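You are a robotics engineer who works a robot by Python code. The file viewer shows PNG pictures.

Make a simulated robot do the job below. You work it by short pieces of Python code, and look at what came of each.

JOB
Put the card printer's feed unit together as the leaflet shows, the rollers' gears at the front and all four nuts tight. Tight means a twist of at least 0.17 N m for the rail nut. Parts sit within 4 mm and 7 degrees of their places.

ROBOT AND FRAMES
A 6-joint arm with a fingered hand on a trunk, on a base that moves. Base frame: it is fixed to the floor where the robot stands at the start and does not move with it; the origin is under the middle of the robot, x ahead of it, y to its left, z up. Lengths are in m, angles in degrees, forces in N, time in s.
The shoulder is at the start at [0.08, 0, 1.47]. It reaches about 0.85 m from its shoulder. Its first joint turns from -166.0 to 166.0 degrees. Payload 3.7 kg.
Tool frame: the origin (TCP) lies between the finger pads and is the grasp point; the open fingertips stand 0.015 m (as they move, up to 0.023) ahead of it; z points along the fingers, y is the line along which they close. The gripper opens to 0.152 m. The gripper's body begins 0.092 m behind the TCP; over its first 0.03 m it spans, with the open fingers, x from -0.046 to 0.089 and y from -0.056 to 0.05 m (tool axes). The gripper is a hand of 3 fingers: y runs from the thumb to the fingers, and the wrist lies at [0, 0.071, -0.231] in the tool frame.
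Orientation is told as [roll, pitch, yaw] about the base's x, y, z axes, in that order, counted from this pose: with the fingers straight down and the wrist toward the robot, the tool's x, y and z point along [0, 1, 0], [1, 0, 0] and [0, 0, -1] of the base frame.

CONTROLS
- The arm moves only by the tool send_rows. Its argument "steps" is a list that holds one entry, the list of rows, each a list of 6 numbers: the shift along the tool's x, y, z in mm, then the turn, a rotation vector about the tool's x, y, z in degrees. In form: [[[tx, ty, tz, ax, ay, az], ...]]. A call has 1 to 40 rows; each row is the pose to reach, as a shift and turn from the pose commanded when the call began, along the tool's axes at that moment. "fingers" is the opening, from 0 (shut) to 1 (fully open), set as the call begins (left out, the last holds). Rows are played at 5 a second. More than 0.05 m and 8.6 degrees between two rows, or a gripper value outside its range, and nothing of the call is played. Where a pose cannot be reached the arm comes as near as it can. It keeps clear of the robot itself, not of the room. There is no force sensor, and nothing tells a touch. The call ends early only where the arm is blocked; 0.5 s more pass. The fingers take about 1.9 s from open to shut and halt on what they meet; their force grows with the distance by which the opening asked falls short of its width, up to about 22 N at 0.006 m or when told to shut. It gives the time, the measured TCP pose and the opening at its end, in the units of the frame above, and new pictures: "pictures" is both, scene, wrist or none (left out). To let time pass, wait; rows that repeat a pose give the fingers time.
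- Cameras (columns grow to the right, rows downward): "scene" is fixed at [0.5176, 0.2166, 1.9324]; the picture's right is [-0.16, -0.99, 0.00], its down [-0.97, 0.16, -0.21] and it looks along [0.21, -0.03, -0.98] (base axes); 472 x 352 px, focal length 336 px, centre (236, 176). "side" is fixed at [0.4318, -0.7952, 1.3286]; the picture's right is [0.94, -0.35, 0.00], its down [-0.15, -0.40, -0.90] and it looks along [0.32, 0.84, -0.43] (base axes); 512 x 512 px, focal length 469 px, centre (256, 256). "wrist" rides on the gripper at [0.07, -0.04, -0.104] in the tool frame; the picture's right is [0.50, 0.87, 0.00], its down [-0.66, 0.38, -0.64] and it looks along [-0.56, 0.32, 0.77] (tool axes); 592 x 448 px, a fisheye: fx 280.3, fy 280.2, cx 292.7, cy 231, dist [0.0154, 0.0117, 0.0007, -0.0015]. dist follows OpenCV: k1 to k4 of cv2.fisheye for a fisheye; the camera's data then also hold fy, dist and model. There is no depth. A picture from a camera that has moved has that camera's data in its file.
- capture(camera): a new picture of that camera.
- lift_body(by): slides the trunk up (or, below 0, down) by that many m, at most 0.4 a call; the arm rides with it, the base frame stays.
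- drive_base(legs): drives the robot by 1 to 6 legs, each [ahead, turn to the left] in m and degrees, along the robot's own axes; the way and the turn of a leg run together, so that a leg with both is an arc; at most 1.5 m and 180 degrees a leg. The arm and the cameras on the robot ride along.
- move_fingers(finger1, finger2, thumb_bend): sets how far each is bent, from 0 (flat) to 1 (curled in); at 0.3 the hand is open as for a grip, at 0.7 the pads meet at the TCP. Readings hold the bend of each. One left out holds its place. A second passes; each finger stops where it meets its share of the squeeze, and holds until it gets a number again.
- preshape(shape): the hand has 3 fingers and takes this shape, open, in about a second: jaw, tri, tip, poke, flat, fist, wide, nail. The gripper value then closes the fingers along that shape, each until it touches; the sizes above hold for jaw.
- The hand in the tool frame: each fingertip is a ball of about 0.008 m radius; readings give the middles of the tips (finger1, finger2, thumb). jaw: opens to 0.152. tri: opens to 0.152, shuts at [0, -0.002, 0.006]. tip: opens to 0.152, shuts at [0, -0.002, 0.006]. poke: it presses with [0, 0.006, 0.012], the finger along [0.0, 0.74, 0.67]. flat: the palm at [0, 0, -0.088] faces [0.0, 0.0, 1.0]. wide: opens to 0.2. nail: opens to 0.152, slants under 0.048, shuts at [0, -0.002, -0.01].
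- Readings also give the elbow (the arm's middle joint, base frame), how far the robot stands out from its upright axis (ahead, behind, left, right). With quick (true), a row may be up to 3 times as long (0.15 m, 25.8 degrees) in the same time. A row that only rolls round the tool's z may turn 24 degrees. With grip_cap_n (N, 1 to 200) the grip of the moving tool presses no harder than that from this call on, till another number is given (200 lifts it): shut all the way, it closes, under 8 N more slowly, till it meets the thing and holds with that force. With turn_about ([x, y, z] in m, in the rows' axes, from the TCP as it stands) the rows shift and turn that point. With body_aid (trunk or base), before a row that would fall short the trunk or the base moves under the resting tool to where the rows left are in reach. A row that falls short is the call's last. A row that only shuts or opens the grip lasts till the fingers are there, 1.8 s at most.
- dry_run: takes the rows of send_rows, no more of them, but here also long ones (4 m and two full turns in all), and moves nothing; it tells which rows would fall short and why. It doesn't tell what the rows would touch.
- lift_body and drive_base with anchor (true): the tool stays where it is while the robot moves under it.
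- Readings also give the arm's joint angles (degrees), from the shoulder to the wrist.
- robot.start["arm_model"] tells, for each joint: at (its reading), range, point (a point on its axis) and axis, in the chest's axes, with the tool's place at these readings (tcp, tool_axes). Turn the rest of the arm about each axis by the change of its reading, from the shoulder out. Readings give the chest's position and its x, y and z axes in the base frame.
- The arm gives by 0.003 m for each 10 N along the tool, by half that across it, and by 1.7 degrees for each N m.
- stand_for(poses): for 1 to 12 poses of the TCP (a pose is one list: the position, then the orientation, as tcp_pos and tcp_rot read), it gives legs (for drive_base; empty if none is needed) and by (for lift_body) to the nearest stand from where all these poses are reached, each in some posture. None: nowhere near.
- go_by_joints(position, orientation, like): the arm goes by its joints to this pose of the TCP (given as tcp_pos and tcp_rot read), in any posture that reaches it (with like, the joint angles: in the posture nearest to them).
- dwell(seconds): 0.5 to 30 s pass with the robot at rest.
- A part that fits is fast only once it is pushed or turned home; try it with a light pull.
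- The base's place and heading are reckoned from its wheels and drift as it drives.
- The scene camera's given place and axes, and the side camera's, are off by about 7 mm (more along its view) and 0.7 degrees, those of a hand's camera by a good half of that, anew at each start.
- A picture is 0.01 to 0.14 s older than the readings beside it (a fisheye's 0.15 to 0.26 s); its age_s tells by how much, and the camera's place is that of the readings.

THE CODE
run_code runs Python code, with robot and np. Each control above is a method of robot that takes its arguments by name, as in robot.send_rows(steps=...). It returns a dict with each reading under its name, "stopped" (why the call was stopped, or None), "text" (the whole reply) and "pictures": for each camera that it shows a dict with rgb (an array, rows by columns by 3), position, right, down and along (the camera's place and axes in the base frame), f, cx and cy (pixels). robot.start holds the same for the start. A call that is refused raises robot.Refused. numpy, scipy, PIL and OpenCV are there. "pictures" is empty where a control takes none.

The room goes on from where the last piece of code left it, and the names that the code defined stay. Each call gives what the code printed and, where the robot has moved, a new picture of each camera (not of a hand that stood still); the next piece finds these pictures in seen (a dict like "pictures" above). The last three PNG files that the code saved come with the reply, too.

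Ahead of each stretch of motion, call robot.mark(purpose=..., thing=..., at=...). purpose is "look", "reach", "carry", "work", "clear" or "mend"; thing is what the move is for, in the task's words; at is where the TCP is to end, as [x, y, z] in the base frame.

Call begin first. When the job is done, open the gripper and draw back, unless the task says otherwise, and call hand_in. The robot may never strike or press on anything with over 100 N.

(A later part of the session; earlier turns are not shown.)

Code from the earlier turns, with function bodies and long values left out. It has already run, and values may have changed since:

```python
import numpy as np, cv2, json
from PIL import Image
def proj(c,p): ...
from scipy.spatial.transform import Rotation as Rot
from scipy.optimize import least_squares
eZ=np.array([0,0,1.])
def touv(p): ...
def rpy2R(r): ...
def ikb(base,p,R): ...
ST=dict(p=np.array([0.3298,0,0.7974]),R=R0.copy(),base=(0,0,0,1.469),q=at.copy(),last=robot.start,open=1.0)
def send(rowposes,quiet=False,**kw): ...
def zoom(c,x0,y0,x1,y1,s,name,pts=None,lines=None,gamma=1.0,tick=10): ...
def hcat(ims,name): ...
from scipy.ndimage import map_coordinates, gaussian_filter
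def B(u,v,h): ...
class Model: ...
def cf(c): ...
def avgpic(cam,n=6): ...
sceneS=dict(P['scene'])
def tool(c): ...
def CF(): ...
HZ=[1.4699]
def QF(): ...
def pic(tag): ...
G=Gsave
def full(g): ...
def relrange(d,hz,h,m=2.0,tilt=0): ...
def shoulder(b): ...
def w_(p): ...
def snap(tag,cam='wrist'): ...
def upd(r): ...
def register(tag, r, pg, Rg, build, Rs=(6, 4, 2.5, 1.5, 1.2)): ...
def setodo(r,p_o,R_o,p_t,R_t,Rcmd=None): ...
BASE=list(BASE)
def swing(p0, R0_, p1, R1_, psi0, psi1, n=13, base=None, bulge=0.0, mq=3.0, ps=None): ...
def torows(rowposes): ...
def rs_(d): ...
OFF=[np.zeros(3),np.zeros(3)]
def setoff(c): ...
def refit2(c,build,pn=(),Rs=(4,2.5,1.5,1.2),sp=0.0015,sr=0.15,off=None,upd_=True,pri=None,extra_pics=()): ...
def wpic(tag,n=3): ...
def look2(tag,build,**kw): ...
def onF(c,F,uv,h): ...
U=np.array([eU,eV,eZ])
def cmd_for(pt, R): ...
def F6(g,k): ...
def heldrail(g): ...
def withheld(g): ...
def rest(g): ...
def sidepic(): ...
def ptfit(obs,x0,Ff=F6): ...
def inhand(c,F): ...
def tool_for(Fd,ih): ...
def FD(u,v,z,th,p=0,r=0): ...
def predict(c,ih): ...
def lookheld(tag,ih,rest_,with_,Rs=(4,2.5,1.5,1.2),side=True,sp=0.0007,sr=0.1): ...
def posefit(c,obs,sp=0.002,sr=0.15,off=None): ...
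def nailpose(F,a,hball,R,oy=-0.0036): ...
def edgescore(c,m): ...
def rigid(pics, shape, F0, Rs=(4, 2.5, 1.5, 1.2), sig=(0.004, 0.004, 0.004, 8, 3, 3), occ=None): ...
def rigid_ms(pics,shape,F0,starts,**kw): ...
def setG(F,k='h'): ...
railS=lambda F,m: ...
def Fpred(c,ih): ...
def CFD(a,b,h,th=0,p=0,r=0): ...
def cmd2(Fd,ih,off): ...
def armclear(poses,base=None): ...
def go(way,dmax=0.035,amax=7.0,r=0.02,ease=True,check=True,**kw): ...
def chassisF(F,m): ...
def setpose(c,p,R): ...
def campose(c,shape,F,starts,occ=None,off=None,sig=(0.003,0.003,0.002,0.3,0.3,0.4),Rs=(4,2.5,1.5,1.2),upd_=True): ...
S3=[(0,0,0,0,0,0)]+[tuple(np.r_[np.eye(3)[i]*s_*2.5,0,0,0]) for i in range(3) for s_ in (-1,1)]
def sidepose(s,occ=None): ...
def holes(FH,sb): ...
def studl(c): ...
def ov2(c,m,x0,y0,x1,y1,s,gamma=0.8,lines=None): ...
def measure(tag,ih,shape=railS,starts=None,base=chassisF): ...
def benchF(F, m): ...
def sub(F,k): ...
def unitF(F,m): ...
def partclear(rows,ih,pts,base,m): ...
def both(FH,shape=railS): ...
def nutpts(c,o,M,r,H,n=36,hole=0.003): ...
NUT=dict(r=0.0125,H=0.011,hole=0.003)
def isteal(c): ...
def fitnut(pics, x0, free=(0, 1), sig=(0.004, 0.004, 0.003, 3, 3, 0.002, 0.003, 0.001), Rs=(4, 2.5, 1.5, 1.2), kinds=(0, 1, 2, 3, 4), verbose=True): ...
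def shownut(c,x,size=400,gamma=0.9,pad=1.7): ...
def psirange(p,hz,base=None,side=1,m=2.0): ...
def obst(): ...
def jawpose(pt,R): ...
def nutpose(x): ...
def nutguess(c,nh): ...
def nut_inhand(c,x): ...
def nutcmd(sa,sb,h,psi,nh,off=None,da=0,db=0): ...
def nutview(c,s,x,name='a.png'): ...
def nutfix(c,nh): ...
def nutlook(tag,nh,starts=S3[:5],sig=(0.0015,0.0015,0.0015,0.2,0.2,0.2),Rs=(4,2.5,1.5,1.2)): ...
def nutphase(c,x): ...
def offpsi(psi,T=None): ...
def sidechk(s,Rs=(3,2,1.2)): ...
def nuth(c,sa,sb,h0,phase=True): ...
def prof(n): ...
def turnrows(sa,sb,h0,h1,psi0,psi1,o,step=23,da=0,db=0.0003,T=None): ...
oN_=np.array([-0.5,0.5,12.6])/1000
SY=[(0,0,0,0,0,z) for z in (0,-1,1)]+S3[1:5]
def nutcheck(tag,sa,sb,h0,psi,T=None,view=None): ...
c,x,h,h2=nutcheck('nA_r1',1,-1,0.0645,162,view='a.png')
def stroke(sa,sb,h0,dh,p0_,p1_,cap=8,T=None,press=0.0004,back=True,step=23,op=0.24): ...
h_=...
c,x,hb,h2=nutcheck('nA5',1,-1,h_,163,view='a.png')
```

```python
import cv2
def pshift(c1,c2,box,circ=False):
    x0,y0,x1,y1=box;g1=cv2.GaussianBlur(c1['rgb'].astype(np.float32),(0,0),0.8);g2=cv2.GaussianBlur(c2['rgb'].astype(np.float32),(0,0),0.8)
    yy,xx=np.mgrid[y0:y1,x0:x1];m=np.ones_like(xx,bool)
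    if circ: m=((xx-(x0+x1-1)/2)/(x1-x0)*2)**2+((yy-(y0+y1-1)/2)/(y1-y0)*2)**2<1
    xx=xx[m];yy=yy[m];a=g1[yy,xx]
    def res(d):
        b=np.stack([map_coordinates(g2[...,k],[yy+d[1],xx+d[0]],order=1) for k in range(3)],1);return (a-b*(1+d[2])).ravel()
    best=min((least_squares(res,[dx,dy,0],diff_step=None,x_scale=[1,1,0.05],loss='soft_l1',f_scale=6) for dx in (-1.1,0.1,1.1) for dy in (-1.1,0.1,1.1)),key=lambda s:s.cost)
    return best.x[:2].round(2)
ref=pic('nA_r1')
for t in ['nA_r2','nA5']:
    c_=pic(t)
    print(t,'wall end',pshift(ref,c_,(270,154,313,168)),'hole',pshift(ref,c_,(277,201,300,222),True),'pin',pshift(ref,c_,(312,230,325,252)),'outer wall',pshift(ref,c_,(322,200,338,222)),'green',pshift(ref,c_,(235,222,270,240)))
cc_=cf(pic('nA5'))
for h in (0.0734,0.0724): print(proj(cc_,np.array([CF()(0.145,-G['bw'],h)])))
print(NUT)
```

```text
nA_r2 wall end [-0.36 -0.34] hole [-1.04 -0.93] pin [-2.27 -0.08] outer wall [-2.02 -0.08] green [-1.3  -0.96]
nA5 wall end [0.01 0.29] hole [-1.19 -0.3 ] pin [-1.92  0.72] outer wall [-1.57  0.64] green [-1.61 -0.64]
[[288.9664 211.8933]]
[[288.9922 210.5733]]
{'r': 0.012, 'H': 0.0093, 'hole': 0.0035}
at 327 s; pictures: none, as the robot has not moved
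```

```python
robot.mark(purpose="work",thing="rail nut (front right), light pull",at=[float(v) for v in ST['p']+np.array([0,0,0.003])])
p0,R0=ST['p'].copy(),ST['R'].copy()
r=send([(p0,R0),(p0+eZ*0.001,R0),(p0+eZ*0.002,R0),(p0+eZ*0.003,R0)],fingers=0,grip_cap_n=6);print(r['fingertips'])
c=wpic('nA_pull');campose(c,benchF,CF(),SY,sig=(0.0015,0.0015,0.002,0.2,0.2,0.7),upd_=False)
x,h,h2=nuth(c,1,-1,0.0645);p,R=tool(c);print('nut in tool',(R.T@(B(*x[:3])-p)*1000).round(1))
hcat([zoom(pic(t),245,150,335,250,7,None,gamma=0.7) for t in ['nA5','nA_pull']],'a.png')
```

```text
t 329.0 stop None err [ 0.1  0.4 -2.7] rot 0.33 open 0.0195 bend [0.64, 0.66, 0.65] q [-8.3, -15.6, 0.0, 118.6, -11.8, -64.6, -162.0] hz 1.4739
[[0.0158, 0.0106, 0.0053], [-0.0143, 0.0085, 0.0053], [0.0002, -0.0191, 0.0061]]
scores [767, 764, 763, 723, 661, 546, 500]
nA_pull true-cmd [ 2.5 -2.1 -2.2] [-0.55  0.12 -0.47]
nut h 63.55 | free fit a 1.1 b 0.7 h 65.1 | phase 14.7 (0.15)
nut in tool [ 0.9 -0.5 11.4]
at 329 s; pictures: scene, wrist, side, a.png
```

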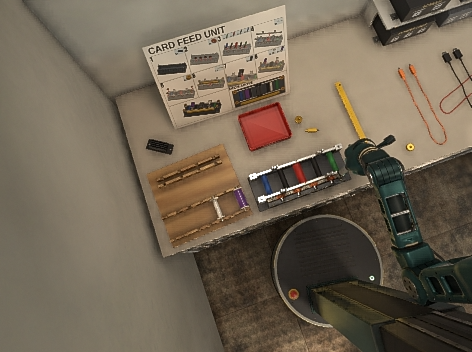

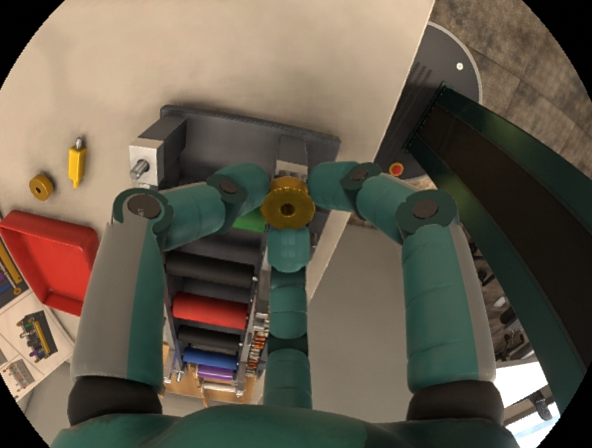

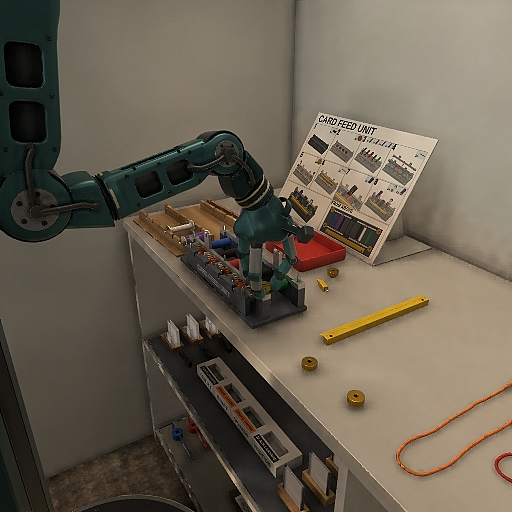

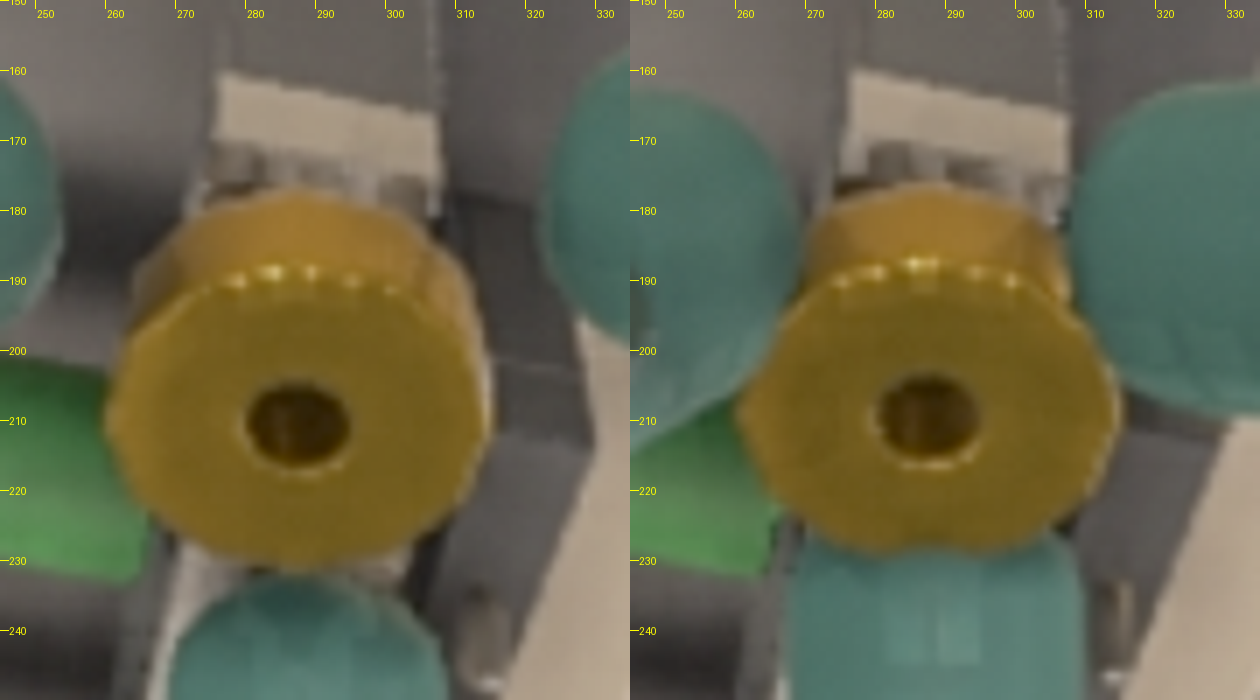

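```python
for hz in (1.475,1.42,1.36,1.3,1.24,1.18):
    print(hz,[(d,relrange(d,hz,0.075)) for d in (0.27,0.33,0.4,0.47,0.54,0.6,0.66)])
p=CF()(0.145,-G['bw'],0.075)
for hz in (1.475,1.44,1.41,1.38,1.35,1.3):
    print(hz,[psirange(CF()(sa*0.145,sb*G['bw'],0.075),hz) for sa,sb in ((1,-1),(1,1),(-1,-1),(-1,1))])
```

```text
1.475 [(0.27, (2, 88)), (0.33, (2, 94)), (0.4, (2, 106)), (0.47, (2, 122)), (0.54, (2, 62)), (0.6, None), (0.66, None)]
1.42 [(0.27, (2, 74)), (0.33, (4, 78)), (0.4, (4, 88)), (0.47, (2, 106)), (0.54, (2, 86)), (0.6, (2, 34)), (0.66, None)]
1.36 [(0.27, (4, 56)), (0.33, (4, 62)), (0.4, (4, 72)), (0.47, (4, 86)), (0.54, (4, 106)), (0.6, (2, 58)), (0.66, None)]
1.3 [(0.27, None), (0.33, (8, 38)), (0.4, (6, 54)), (0.47, (6, 70)), (0.54, (4, 94)), (0.6, (4, 72)), (0.66, (2, 8))]
1.24 [(0.27, None), (0.33, None), (0.4, (10, 16)), (0.47, (8, 52)), (0.54, (6, 76)), (0.6, (4, 80)), (0.66, (2, 28))]
1.18 [(0.27, None), (0.33, None), (0.4, None), (0.47, None), (0.54, (8, 62)), (0.6, (6, 84)), (0.66, (4, 34))]
1.475 [(-2, 84), (-2, 92), (47, 147), (40, 164)]
1.44 [(-2, 74), (-2, 82), (47, 135), (40, 140)]
1.41 [(-2, 66), (0, 74), (49, 127), (42, 130)]
1.38 [(0, 58), (0, 66), (49, 119), (42, 122)]
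1.35 [(0, 50), (2, 58), (51, 111), (42, 114)]
1.3 [None, (4, 38), (53, 95), (44, 100)]
at 329 s; pictures: none, as the robot has not moved
```

```python
import types,dis
def gl(f):
    out=set()
    def walk(co):
        for i in dis.get_instructions(co):
            if i.opname in('LOAD_GLOBAL','LOAD_NAME'): out.add(i.argval)
        for k_ in co.co_consts:
            if isinstance(k_,types.CodeType): walk(k_)
    walk(f.__code__);return out
FN={k_:v_ for k_,v_ in list(globals().items()) if isinstance(v_,types.FunctionType) and v_.__globals__ is globals()}
USED={}
for k_,v_ in FN.items():
    for g_ in gl(v_):
        if g_ in globals() and not callable(globals()[g_]) and not isinstance(globals()[g_],types.ModuleType): USED.setdefault(g_,[]).append(k_)
for k_,v_ in sorted(USED.items()): print(k_,v_[:6])
```

```text
BASE ['upd', 'simlegs', 'setodo', 'psirange']
BOX ['clear', 'armclear']
CAM ['addfree', 'runBA', 'silres']
FE ['tipdist', 'fingerpts']
FREE ['addfree', 'runBA']
FT ['tipdist']
G ['RA', 'runBA', 'RK', 'CF', 'refit', 'approach_idler']
GE ['take_idler']
HE ['runBA', 'hc', 'handmask', 'efit', 'cf', 'tool_onz']
HP ['ptfit', 'lookheld']
HZ ['lift']
INRACK ['pick_roller', 'best_grip', 'mkmr2', 'close_lift', 'down_roller']
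LOG ['upd']
MOUNT ['sub', 'unitF']
NUT ['fitnut']
O0 ['touv', 'W', 'CH', 'B', 'at_h', 'relrange']
OBS ['addseg', 'addfree', 'runBA']
ODO ['upd', 'snap', 'w_', 'register', 'setodo']
OFF ['campose', 'setoff', 'refit2', 'cmd_for', 'posefit', 'measure']
OFP ['offpsi']
ON ['benchF', 'obst']
PC ['corr', 'toolcam', 'toolpose']
PICS ['snap', 'pic']
Pw ['rs_']
R0 ['fk', 'ik_all']
RAD ['pick_roller', 'best_grip', 'close_lift', 'down_roller']
RB ['rpy2R', 'R2rpy']
RC ['corr', 'toolcam', 'toolpose']
S3 ['measure']
SEEN ['keep']
SIL ['silres']
ST ['jpath', 'clear', 'upd', 'show', 'send', 'resync']
SY ['nutcheck']
TH ['RP', 'CH']
TOBS ['runBA']
U ['campose', 'predict', 'posefit', 'setG', 'fitnut', 'shownut']
VG ['seat_idler', 'release_idler', 'carry_idler']
YS ['efit']
at ['fk', 'ik_all']
ax ['fk', 'ik_all']
c0 ['rs_']
cL ['res']
eU ['touv', 'W', 'CH', 'B', 'ortho', 'refit']
eV ['touv', 'W', 'RP', 'CH', 'B', 'ortho']
eZ ['chest', 'CH', 'tipdist', 'B', 'fingerpts', 'lift']
idx ['fk', 'ik', 'marg']
mr2 ['pick_roller', 'best_grip', 'down_roller']
oJ ['f', 'jawpose']
oN_ ['stroke']
pt ['fk', 'ik_all']
rng ['ik', 'marg']
robot ['send', 'snap', 'keep', 'avgpic', 'look', 'lift']
sL ['res']
sceneS ['fixedfit']
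sideS ['take_idler', 'seat_idler', 'hang', 'sidepic']
tcp0 ['fk', 'ik_all']
tt ['circ']
uv ['rs_']
y0 ['runBA']
at 329 s; pictures: none, as the robot has not moved
```

```python
Rpull=R0.copy();ppull=p0.copy()
R0=np.array(robot.start['arm_model']['tool_axes']).T
print(ikb((*BASE[:3],HZ[0]),ST['p'],ST['R']),ST['last'].get('joints') or [k_ for k_ in ST['last']])
for hz in (1.475,1.42,1.36,1.3,1.24):
    print(hz,[(d,relrange(d,hz,0.075)) for d in (0.27,0.33,0.4,0.47,0.54,0.6,0.66)])
for hz in (1.475,1.44,1.41,1.38,1.35,1.3):
    print(hz,[psirange(CF()(sa*0.145,sb*G['bw'],0.075),hz) for sa,sb in ((1,-1),(1,1),(-1,-1),(-1,1))])
```

```text
[  -8.5526  -15.9138    0.      118.3915  -12.1415  -63.8554 -161.6609] ['stopped', 'text', 'time_s', 'tcp_pos', 'tcp_rot', 'opening', 'shape', 'bend', 'fingertips', 'joint angles', 'elbow', "joints allow a turn about the tool's z of", 'trunk travel left (down, up)', 'robot x, y, heading', 'stands out', 'chest position', 'chest axes', 'pictures', 'raw_pos', 'raw_rot']
1.475 [(0.27, (86, 172)), (0.33, (80, 172)), (0.4, (68, 172)), (0.47, (50, 172)), (0.54, (112, 172)), (0.6, None), (0.66, None)]
1.42 [(0.27, (100, 172)), (0.33, (96, 170)), (0.4, (86, 170)), (0.47, (68, 170)), (0.54, (88, 172)), (0.6, (140, 172)), (0.66, None)]
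1.36 [(0.27, (118, 170)), (0.33, (112, 168)), (0.4, (102, 168)), (0.47, (88, 170)), (0.54, (66, 170)), (0.6, (116, 172)), (0.66, None)]
1.3 [(0.27, None), (0.33, (136, 166)), (0.4, (120, 166)), (0.47, (104, 168)), (0.54, (80, 168)), (0.6, (102, 170)), (0.66, (170, 172))]
1.24 [(0.27, None), (0.33, None), (0.4, (160, 162)), (0.47, (122, 166)), (0.54, (98, 168)), (0.6, (94, 168)), (0.66, (148, 170))]
1.475 [(82, 168), (74, 168), (117, 217), (86, 210)]
1.44 [(90, 168), (84, 166), (127, 215), (108, 208)]
1.41 [(98, 166), (92, 166), (137, 215), (120, 208)]
1.38 [(108, 166), (100, 166), (145, 215), (128, 208)]
1.35 [(116, 164), (108, 164), (153, 213), (136, 206)]
1.3 [None, (128, 162), (169, 211), (150, 206)]
at 329 s; pictures: none, as the robot has not moved
```

```python
def stroke(sa,sb,h0,dh,p0_,p1_,cap=8,T=None,press=0.0004,back=True,step=23,op=0.24,shut=True):
    r=send(([(ST['p'],ST['R'])] if shut else [])+turnrows(sa,sb,h0-press,h0-dh-press,p0_,p1_,oN_,T=T,step=step),fingers=0,grip_cap_n=cap,quiet=True);t1=r['fingertips'];o1=r['opening']
    assert not r['stopped'];e=np.degrees(Rot.from_matrix(rpy2R(r['tcp_rot'])@ST['R'].T).as_rotvec())[2];ez=(r['tcp_pos'][2]-ST['p'][2])*1000
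    if back:
        r=send([(ST['p'],ST['R'])]+turnrows(sa,sb,h0-dh,h0-dh,p1_,p0_,oN_,T=T),fingers=op,quiet=True);assert not r['stopped']
    print('t',r['time_s'],'held opening',o1,'z',[t[2] for t in t1],'yaw err %.2f z err %.1f'%(e,ez));return r
robot.mark(purpose="work",thing="rail nut (front right)",at=[float(v) for v in ppull])
h_=0.0634
for k in range(6):
    r=stroke(1,-1,h_,0.00015,165,80,shut=k>0);h_-=0.00015
c,x,hb,h2=nutcheck('nA11',1,-1,h_,165,view='a.png')
```

```text
Traceback (most recent call last):
  File "code184", line 10, in <module>
    r=stroke(1,-1,h_,0.00015,165,80,shut=k>0);h_-=0.00015
  File "code184", line 2, in stroke
    r=send(([(ST['p'],ST['R'])] if shut else [])+turnrows(sa,sb,h0-press,h0-dh-press,p0_,p1_,oN_,T=T,step=step),fingers=0,grip_cap_n=cap,quiet=True);t1=r['fingertips'];o1=r['opening']
  File "code9", line 81, in send
    r=robot.send_rows(steps=[rows],**kw)
Refused: row 1 steps farther than a row can; nothing moved
at 329 s; pictures: scene, wrist, side
```

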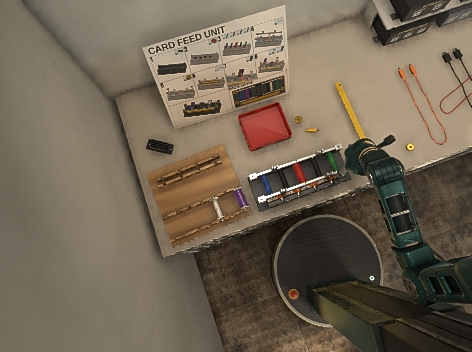

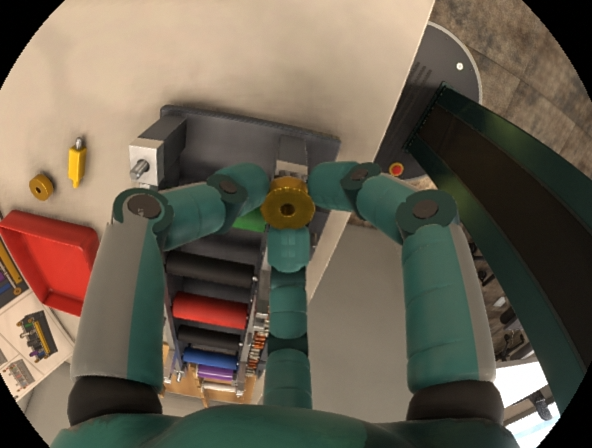

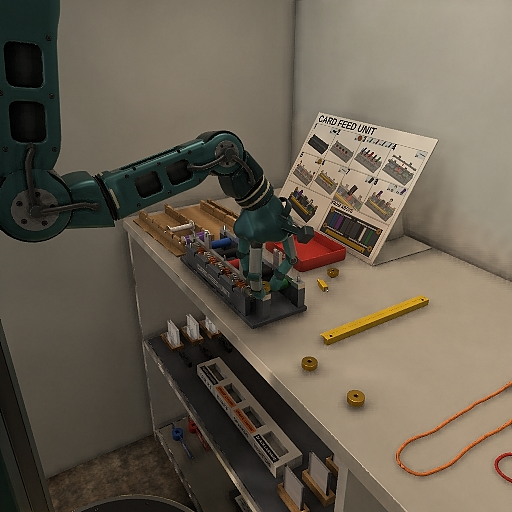

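```python
def stroke(sa,sb,h0,dh,p0_,p1_,cap=8,T=None,press=0.0004,back=True,step=23,op=0.24,first=None):
    r=send([first or (ST['p'],ST['R'])]+turnrows(sa,sb,h0-press,h0-dh-press,p0_,p1_,oN_,T=T,step=step),fingers=0,grip_cap_n=cap,quiet=True);t1=r['fingertips'];o1=r['opening']
    assert not r['stopped'];e=np.degrees(Rot.from_matrix(rpy2R(r['tcp_rot'])@ST['R'].T).as_rotvec())[2];ez=(r['tcp_pos'][2]-ST['p'][2])*1000
    if back:
        r=send([(ST['p'],ST['R'])]+turnrows(sa,sb,h0-dh,h0-dh,p1_,p0_,oN_,T=T),fingers=op,quiet=True);assert not r['stopped']
    print('t',r['time_s'],'held opening',o1,'z',[t[2] for t in t1],'yaw err %.2f z err %.1f'%(e,ez));return r
h_=0.0634
for k in range(6):
    r=stroke(1,-1,h_,0.00015,164,80,first=(ppull,Rpull) if k==0 else None);h_-=0.00015
c,x,hb,h2=nutcheck('nA11',1,-1,h_,164,view='a.png')
```

```text
t 333.2 held opening 0.0207 z [0.0063, 0.0053, 0.0058] yaw err -0.22 z err 0.0
t 338.1 held opening 0.0169 z [0.0073, 0.0058, 0.0069] yaw err -0.22 z err -0.9
t 343.6 held opening 0.02 z [0.0065, 0.0053, 0.0051] yaw err -0.11 z err -0.7
t 348.4 held opening 0.0191 z [0.0071, 0.006, 0.0065] yaw err -0.12 z err 1.0
t 353.4 held opening 0.023 z [0.0045, 0.0053, 0.0051] yaw err -0.12 z err 0.5
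t 358.3 held opening 0.0193 z [0.0072, 0.0067, 0.0057] yaw err -0.22 z err -0.0
scores [745, 685, 672, 594, 512, 505, 472]
nA11 true-cmd [ 2.8 -1.6 -0.5] [-0.35  0.17 -1.49]
nut h 62.54 | free fit a 1.5 b 0.7 h 64.0 | phase 3.0 (0.09)
nut in tool [ 1.1 -0.  10.2]
at 358 s; pictures: scene, wrist, side, a.png
```

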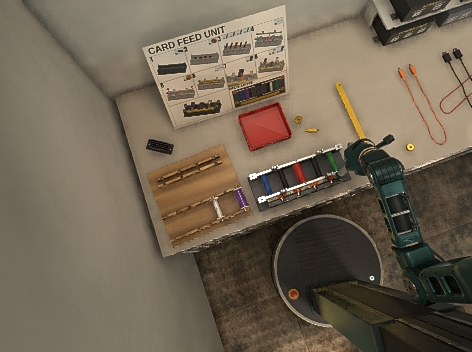

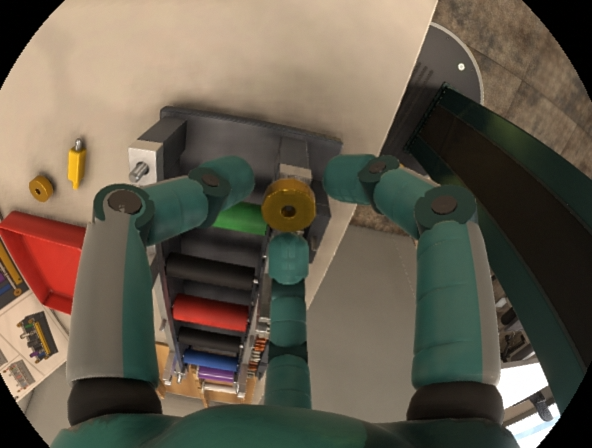

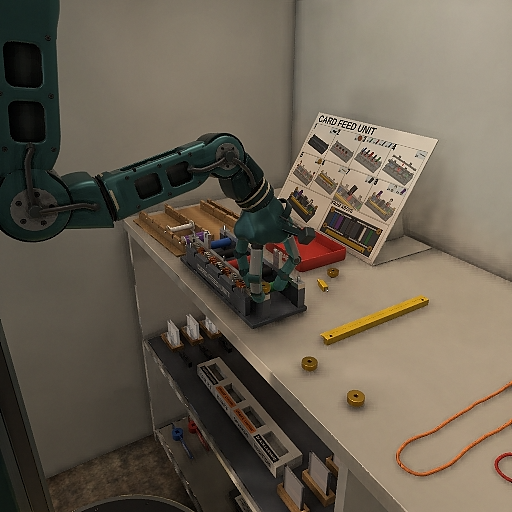

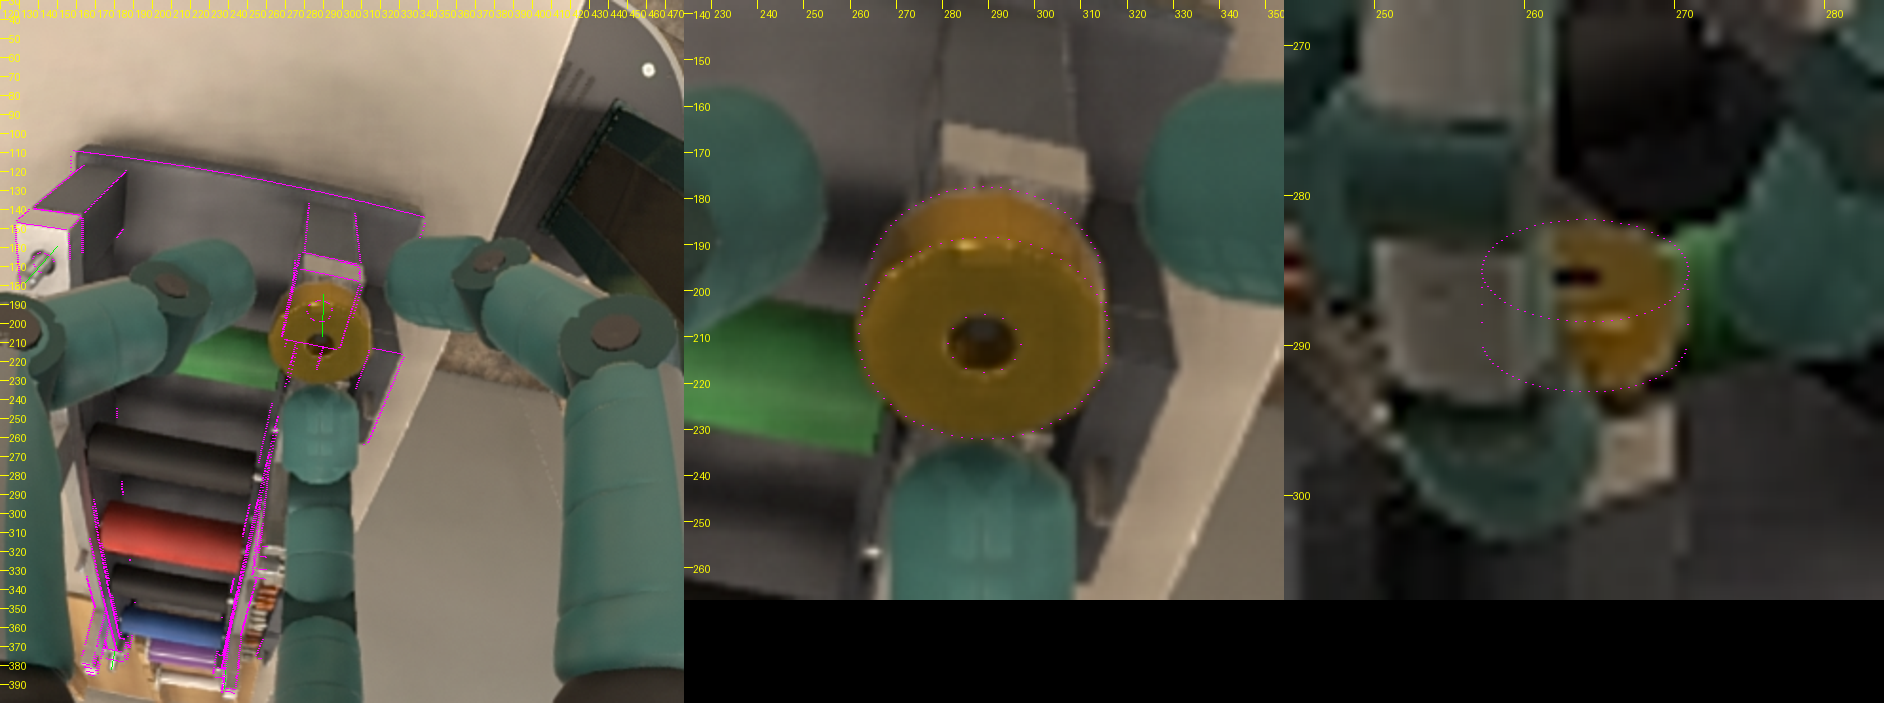

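```python
LOGN=[]
def stroke(sa,sb,h0,dh,p0_,p1_,cap=8,T=None,press=0.0004,back=True,step=23,op=0.24,first=None,lim=None):
    r=send([first or (ST['p'],ST['R'])]+turnrows(sa,sb,h0-press,h0-dh-press,p0_,p1_,oN_,T=T,step=step),fingers=0,grip_cap_n=cap,quiet=True);t1=r['fingertips'];o1=r['opening']
    assert not r['stopped'];e=np.degrees(Rot.from_matrix(rpy2R(r['tcp_rot'])@ST['R'].T).as_rotvec())[2];ez=(r['tcp_pos'][2]-ST['p'][2])*1000
    q_=r['joint angles'];LOGN.append((sa,sb,h0,cap,e,ez,t1,q_));snap('sk%d'%len(LOGN))
    if back:
        r=send([(ST['p'],ST['R'])]+turnrows(sa,sb,h0-dh,h0-dh,p1_,p0_,oN_,T=T),fingers=op,quiet=True);assert not r['stopped']
    print(len(LOGN),'t',r['time_s'],'held',o1,'tips',np.round(np.array(t1)[:,:2]*1000,1).ravel().tolist(),'yaw err %.2f z err %.1f'%(e,ez),q_[4:]);return e
h_=0.0624
for k in range(7):
    e=stroke(1,-1,h_,0.00018,164,80);h_-=0.00018
    if e>0.1: break
c,x,hb,h2=nutcheck('nA18',1,-1,h_,164,view='a.png')
```

```text
1 t 363.0 held 0.0184 tips [16.3, 8.9, -13.9, 8.0, 0.2, -17.9] yaw err -0.42 z err 0.6 [-40.9, -112.5, -83.0]
2 t 368.2 held 0.0187 tips [17.2, 10.6, -13.8, 8.4, -0.3, -15.4] yaw err -0.12 z err -0.9 [-41.2, -112.3, -83.2]
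3 t 373.4 held 0.0204 tips [18.5, 11.4, -13.1, 6.9, -0.4, -16.2] yaw err -0.22 z err -0.3 [-41.1, -112.4, -83.6]
4 t 378.6 held 0.0199 tips [20.7, 12.2, -10.4, 6.0, 0.2, -16.6] yaw err 0.08 z err 0.1 [-41.1, -111.9, -83.3]
5 t 384.2 held 0.0195 tips [20.9, 11.7, -9.5, 5.2, 0.3, -15.6] yaw err -0.02 z err -0.3 [-41.2, -111.8, -82.9]
6 t 389.8 held 0.0169 tips [21.6, 12.6, -7.9, 4.9, -0.5, -13.0] yaw err -0.42 z err -0.4 [-41.3, -111.9, -82.6]
7 t 395.0 held 0.0176 tips [21.0, 12.6, -8.5, 4.9, 0.0, -14.0] yaw err 0.28 z err -0.6 [-40.8, -111.7, -83.4]
scores [398, 393, 382, 368, 355, 345, 322]
nA18 true-cmd [ 1.  -1.5 -1.4] [-0.3   0.15 -1.79]
nut h 58.61 | free fit a 0.9 b 0.6 h 59.8 | phase 11.3 (0.03)
nut in tool [ 2.4 -0.1 12.1]
at 395 s; pictures: scene, wrist, side, a.png
```

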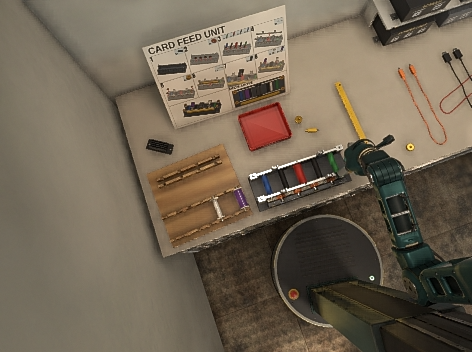

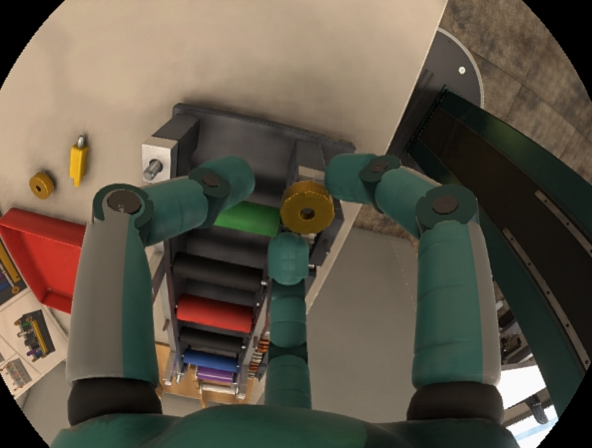

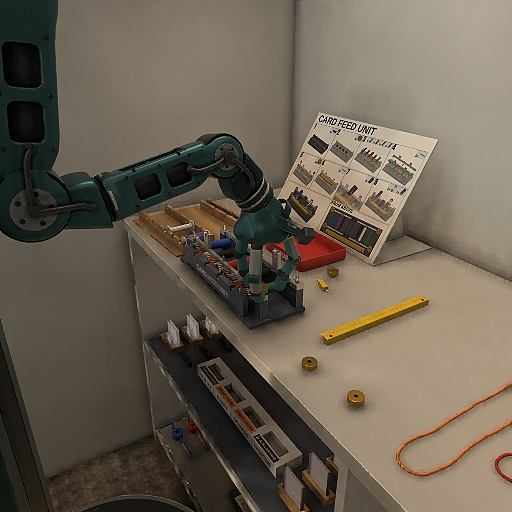

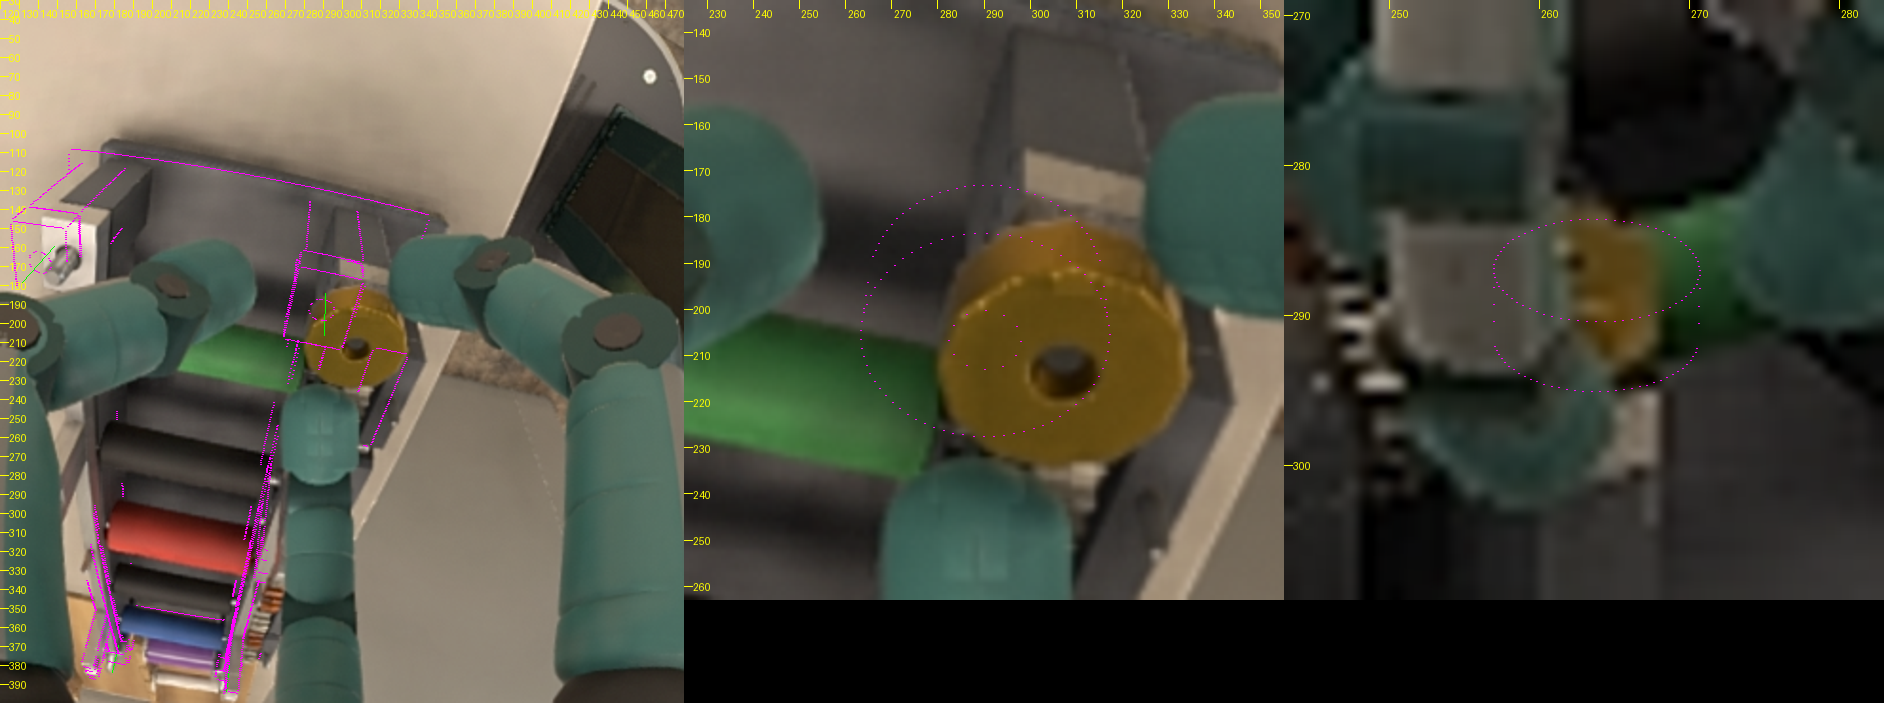

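```python
ims=[zoom(pic('sk%d'%k),235,150,365,270,3.5,None,gamma=0.7) for k in range(1,8)]
o=Image.new('RGB',(455*4,840))
for k,im in enumerate(ims): o.paste(im,(455*(k%4),420*(k//4)))
o.save('a.png')
Image.fromarray(np.hstack([pic('sk1')['rgb'],pic('sk4')['rgb'],pic('sk7')['rgb']])).save('b.png')
print(G)
```

```text
{'cu': np.float64(-0.00013376152166824816), 'cv': np.float64(-0.0006753252467080484), 'cth': np.float64(-0.15734119199842347), 'z0': np.float64(0.8537845173442368), 'p': np.float64(0.05599033185183902), 'hw': np.float64(0.04723537671727565), 'bw': np.float64(0.03819173798491554), 't': np.float64(0.008115083901758179), 'wt': np.float64(0.010974536133999077), 'wb': 0.006, 'nd': 0.009, 'bo1': np.float64(-0.05585690310124171), 'bo2': np.float64(-0.0665918329853572), 'ao': np.float64(0.13013695774744288), 'sx': np.float64(0.1447054369813411), 'hs': np.float64(0.0671963290408282), 'pa': np.float64(0.01081619807384346), 'pb': np.float64(0.007683254931726346), 'la': np.float64(0.1595331613005708), 'lb0': np.float64(-0.06977149173484458), 'lb1': np.float64(0.05123064051258786), 'hp': np.float64(0.008149129948645958), 'dz': np.float64(-0.0009518962601673288), 'ru': np.float64(-0.2407345057588696), 'rv': np.float64(0.13776704748332524), 'rth': np.float64(2.8618894069087846), 'rp': 0.06, 're': np.float64(0.01916909008491649), 'rg': np.float64(0.006969306340268465), 'rt': np.float64(0.007709092579834735), 'rh': np.float64(0.026005561073502048), 'bh': np.float64(0.0006331663804693925), 'ba0': np.float64(-0.22702140965036294), 'ba1': np.float64(0.04775807064243681), 'bb0': np.float64(-0.20836207936756623), 'bb1': np.float64(0.04950552273256029), 'qa': np.float64(0.029880188427330184), 'qp': 0.04, 'qe': np.float64(0.015739805912649497), 'qb': np.float64(-0.1500197057536027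), 'qh': np.float64(0.028021452100672358), 'qw': np.float64(0.038239022545769004), 'bz': -0.005, 'r1u': np.float64(0.18612397516305618), 'r1v': np.float64(0.2259375229670853), 'r1th': np.float64(85.58022354277162), 'r2u': np.float64(0.34698402227430586), 'r2v': np.float64(0.14198747424432234), 'r2th': np.float64(66.67662606095175), 'Lh': 0.145, 'rH': np.float64(0.009344333011744326), 'rpa': 0.011, 'rpb': np.float64(0.007965438985060814), 'rbw': np.float64(0.003249292248449036), 'rbo': 0, 'ua': 0.075, 'uw': 0.01, 'ut': np.float64(0.003248055297296871), 'unw': 0.004, 'uh': np.float64(0.04306108181686473), 'und': np.float64(0.008986008452346993), 'rhr': 0.0033, 'cv_u': np.float64(0.25677652103803233), 'cv_v': np.float64(0.13874806395747846), 'cv_th': np.float64(89.87352502632392), 'cl': np.float64(0.12369104610039623), 'cb0': np.float64(-0.0043829624176562765), 'cb1': np.float64(0.014713030897352705), 'cb2': 0.005, 'ch': np.float64(0.012387052965714226), 'ct': np.float64(0.0019997949161307317), 'chs': 0.112, 'hu': np.float64(-6.214857680710544e-05), 'hv': np.float64(-0.03816053708339496), 'hz': np.float64(0.04645709073406701), 'hth': np.float64(179.94787727881402), 'hpth': np.float64(-0.07946913411557564), 'hrth': np.float64(0.5519244088166148)}
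at 395 s; pictures: a.png, b.png
```

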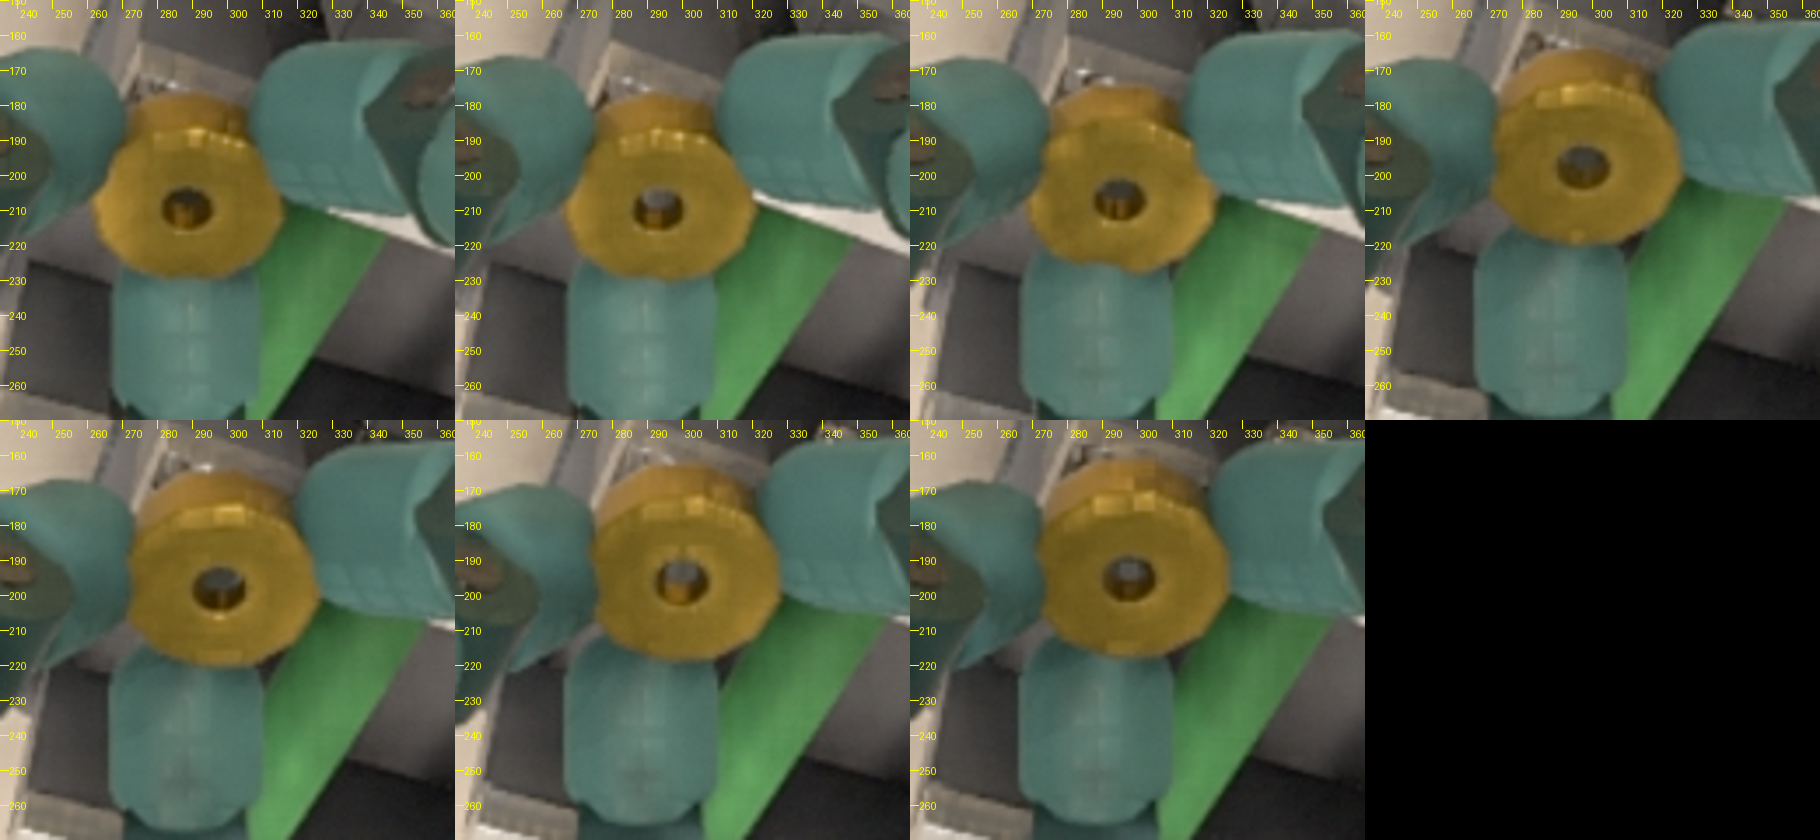

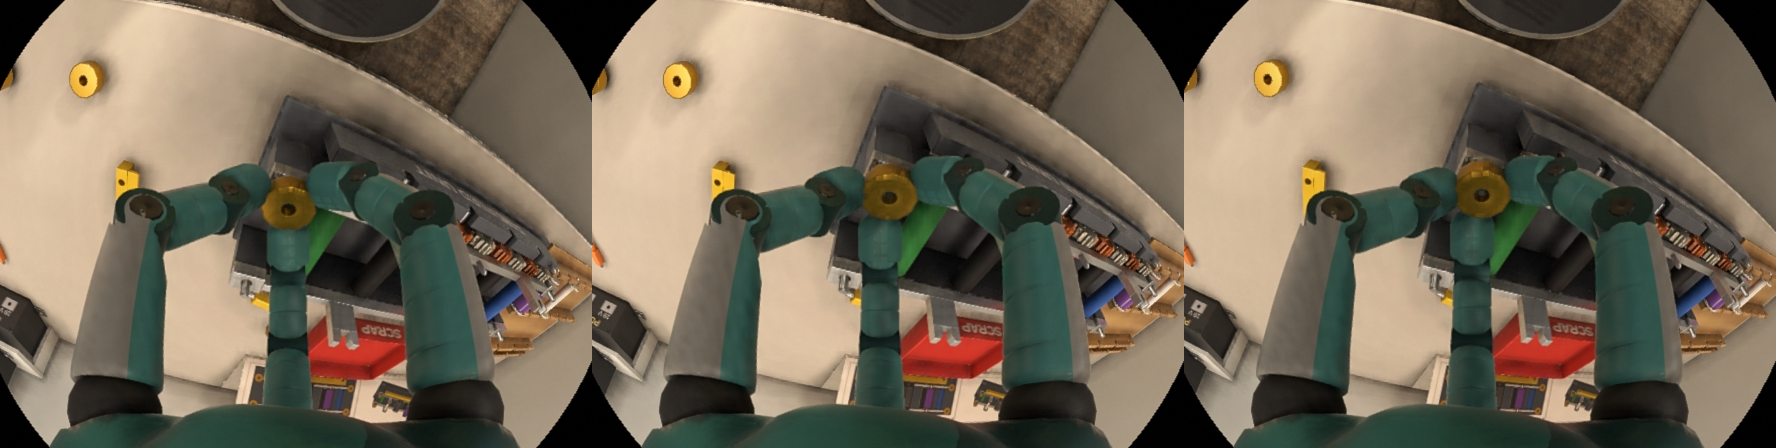

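```python
def scenepic():
    sc=avgpic('scene',6);sc['d']=sceneS['d'].copy();sc['d0']=sc['d'].copy();sc['tag']='scene';return sc
def chfit(starts=((0,0,0,0,0,0),),upd_=True,view=None):
    s=sidepic();sc=scenepic();F=CF()
    Fb=rigid_ms([s,sc],unitF,F,starts,Rs=(5,3,2,1.2),sig=(0.006,0.006,0.0001,0.01,0.01,3.0))
    o=touv(Fb.o);M=U@Fb.M.T;th=np.degrees(np.arctan2(M[1,0],M[0,0]));print('chassis u %.2f v %.2f th %.2f'%(o[0]*1e3,o[1]*1e3,th))
    if upd_: G.update(cu=o[0],cv=o[1],cth=th)
    if view: hcat([ov2(s,unitF(Fb,Model()),170,225,320,340,6),ov2(sc,unitF(Fb,Model()),235,130,365,225,7)],view)
    return Fb
G0c=dict(cu=G['cu'],cv=G['cv'],cth=G['cth'])
Fb=chfit([(a_,b_,0,0,0,t_) for a_ in (0,-3) for b_,t_ in ((0,0),(-4,-1.5),(-6,-1),(-2,-2.5))],view='a.png')
```

```text
scores [802, 802, 802, 801, 771, 754, 746, 691]
chassis u -0.21 v -2.55 th -0.99
at 395 s; pictures: a.png
```

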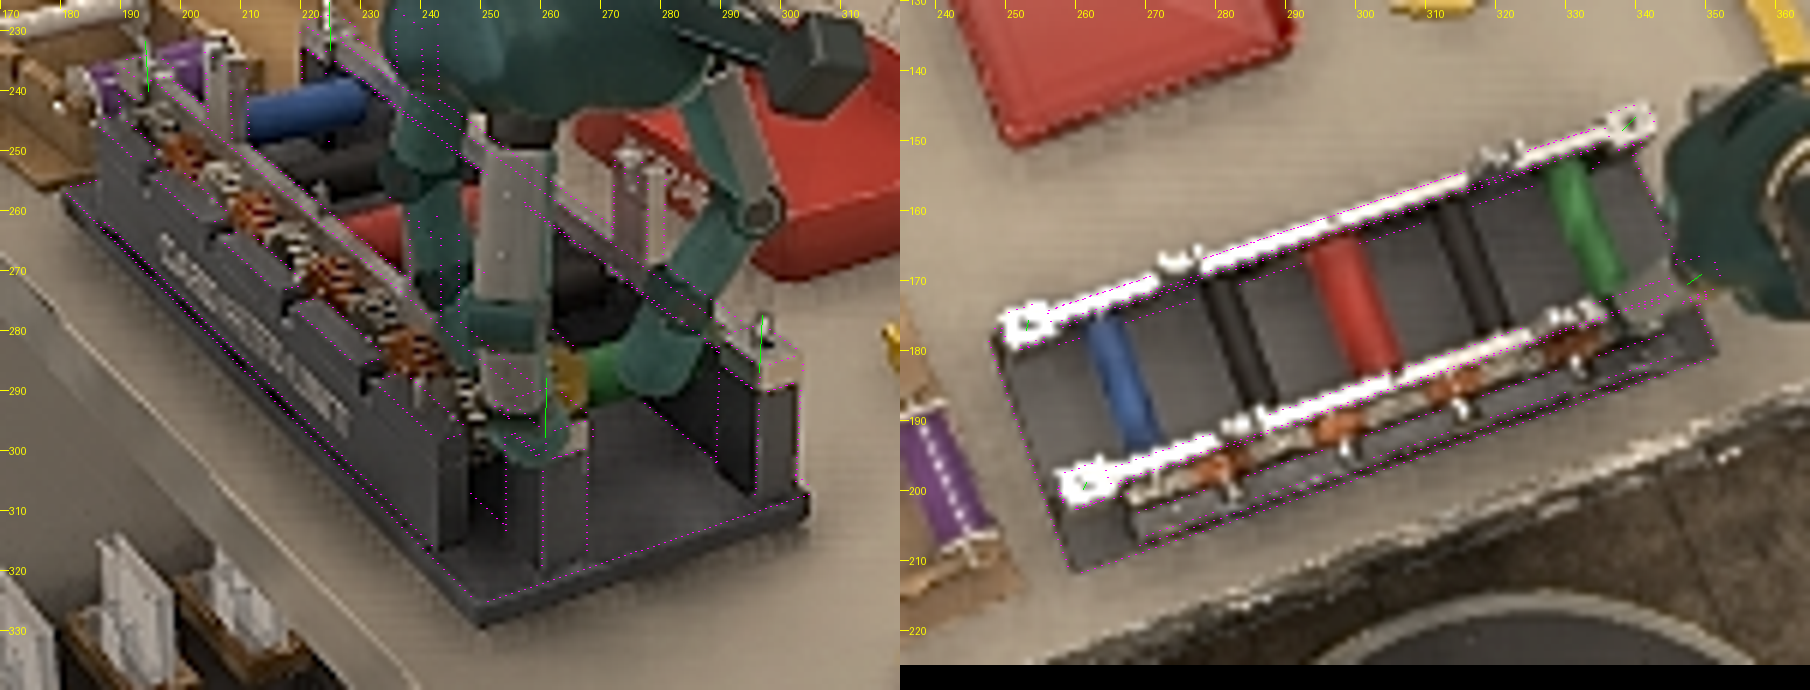

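```python
SW=[(a_,b_,0,0,0,t_) for a_ in (0,) for b_ in (-5,-2.5,0,2.5,5) for t_ in (-1,0,1)]
OFF[0],OFF[1]=offpsi(164);c=wpic('nA18b');campose(c,benchF,CF(),SW,sig=(0.003,0.003,0.0015,0.2,0.2,1.0))
x,h,h2=nuth(c,1,-1,0.0615);p_,R_=tool(c);print('nut in tool',(R_.T@(B(*x[:3])-p_)*1000).round(1));nutview(c,sidepic(),x,'a.png')
for k in range(1,8):
    c_=pic('sk%d'%k);campose(c_,benchF,CF(),[(a_,b_,0,0,0,t_) for a_ in (0,) for b_ in (-3,0,3,6) for t_ in (-1,0,1,2)],off=offpsi(80),sig=(0.003,0.003,0.0015,0.2,0.2,1.0),upd_=False);nuth(c_,1,-1,0.0618)
```

```text
scores [645, 638, 562, 512, 487, 445, 421, 398, 383, 371, 364, 343, 331, 326, 263]
nA18b true-cmd [1.6 2.1 1.1] [-0.17 -0.18 -0.67]
nut h 61.94 | free fit a -0.2 b -0.1 h 61.6 | phase 8.7 (0.16)
nut in tool [ 2.2  8.5 12.8]
scores [744, 718, 698, 683, 517, 501, 470, 460, 456, 441, 439, 437, 412, 385, 377, 343]
sk1 true-cmd [ 1.4 -7.8  1.3] [-1.39 -0.17  0.57]
nut h 64.51 | free fit a -0.9 b 0.8 h 63.5 | phase 15.2 (0.17)
scores [710, 702, 543, 533, 529, 490, 484, 482, 475, 467, 464, 426, 426, 401, 367, 348]
sk2 true-cmd [ 3.3 -6.6 -0.2] [-1.14 -0.15  1.15]
nut h 63.65 | free fit a -0.6 b 0.6 h 62.9 | phase 23.2 (0.13)
scores [704, 698, 676, 674, 669, 614, 577, 495, 492, 486, 484, 478, 470, 406, 373, 304]
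sk3 true-cmd [ 3.9 -5.2 -0.2] [-1.22 -0.12 -0.63]
nut h 63.14 | free fit a -0.8 b 1.7 h 61.3 | phase 3.4 (0.21)
scores [807, 800, 626, 566, 529, 521, 517, 499, 488, 426, 413, 396, 392, 380, 375, 358]
sk4 true-cmd [ 3.4 -1.6  0.3] [-0.43 -0.35 -0.43]
nut h 61.73 | free fit a -0.2 b -0.5 h 62.7 | phase 12.4 (0.13)
scores [840, 839, 602, 591, 541, 518, 454, 445, 420, 405, 392, 388, 374, 372, 367, 350]
sk5 true-cmd [ 3.5 -0.9 -0.6] [-0.19 -0.32 -0.54]
nut h 61.88 | free fit a -0.2 b 0.1 h 62.0 | phase 12.1 (0.20)
scores [628, 620, 562, 558, 542, 518, 436, 402, 400, 399, 398, 389, 379, 379, 349, 343]
sk6 true-cmd [ 4.1 -1.7  0. ] [-0.51  0.19 -0.7 ]
nut h 59.25 | free fit a 0.4 b 0.4 h 59.3 | phase 14.6 (0.12)
scores [832, 798, 603, 528, 519, 492, 442, 416, 408, 408, 406, 401, 401, 375, 362, 349]
sk7 true-cmd [ 3.  -0.1  0. ] [-0.29 -0.16  0.07]
nut h 61.01 | free fit a 0.1 b -0.8 h 62.6 | phase 9.9 (0.17)
at 395 s; pictures: a.png
```

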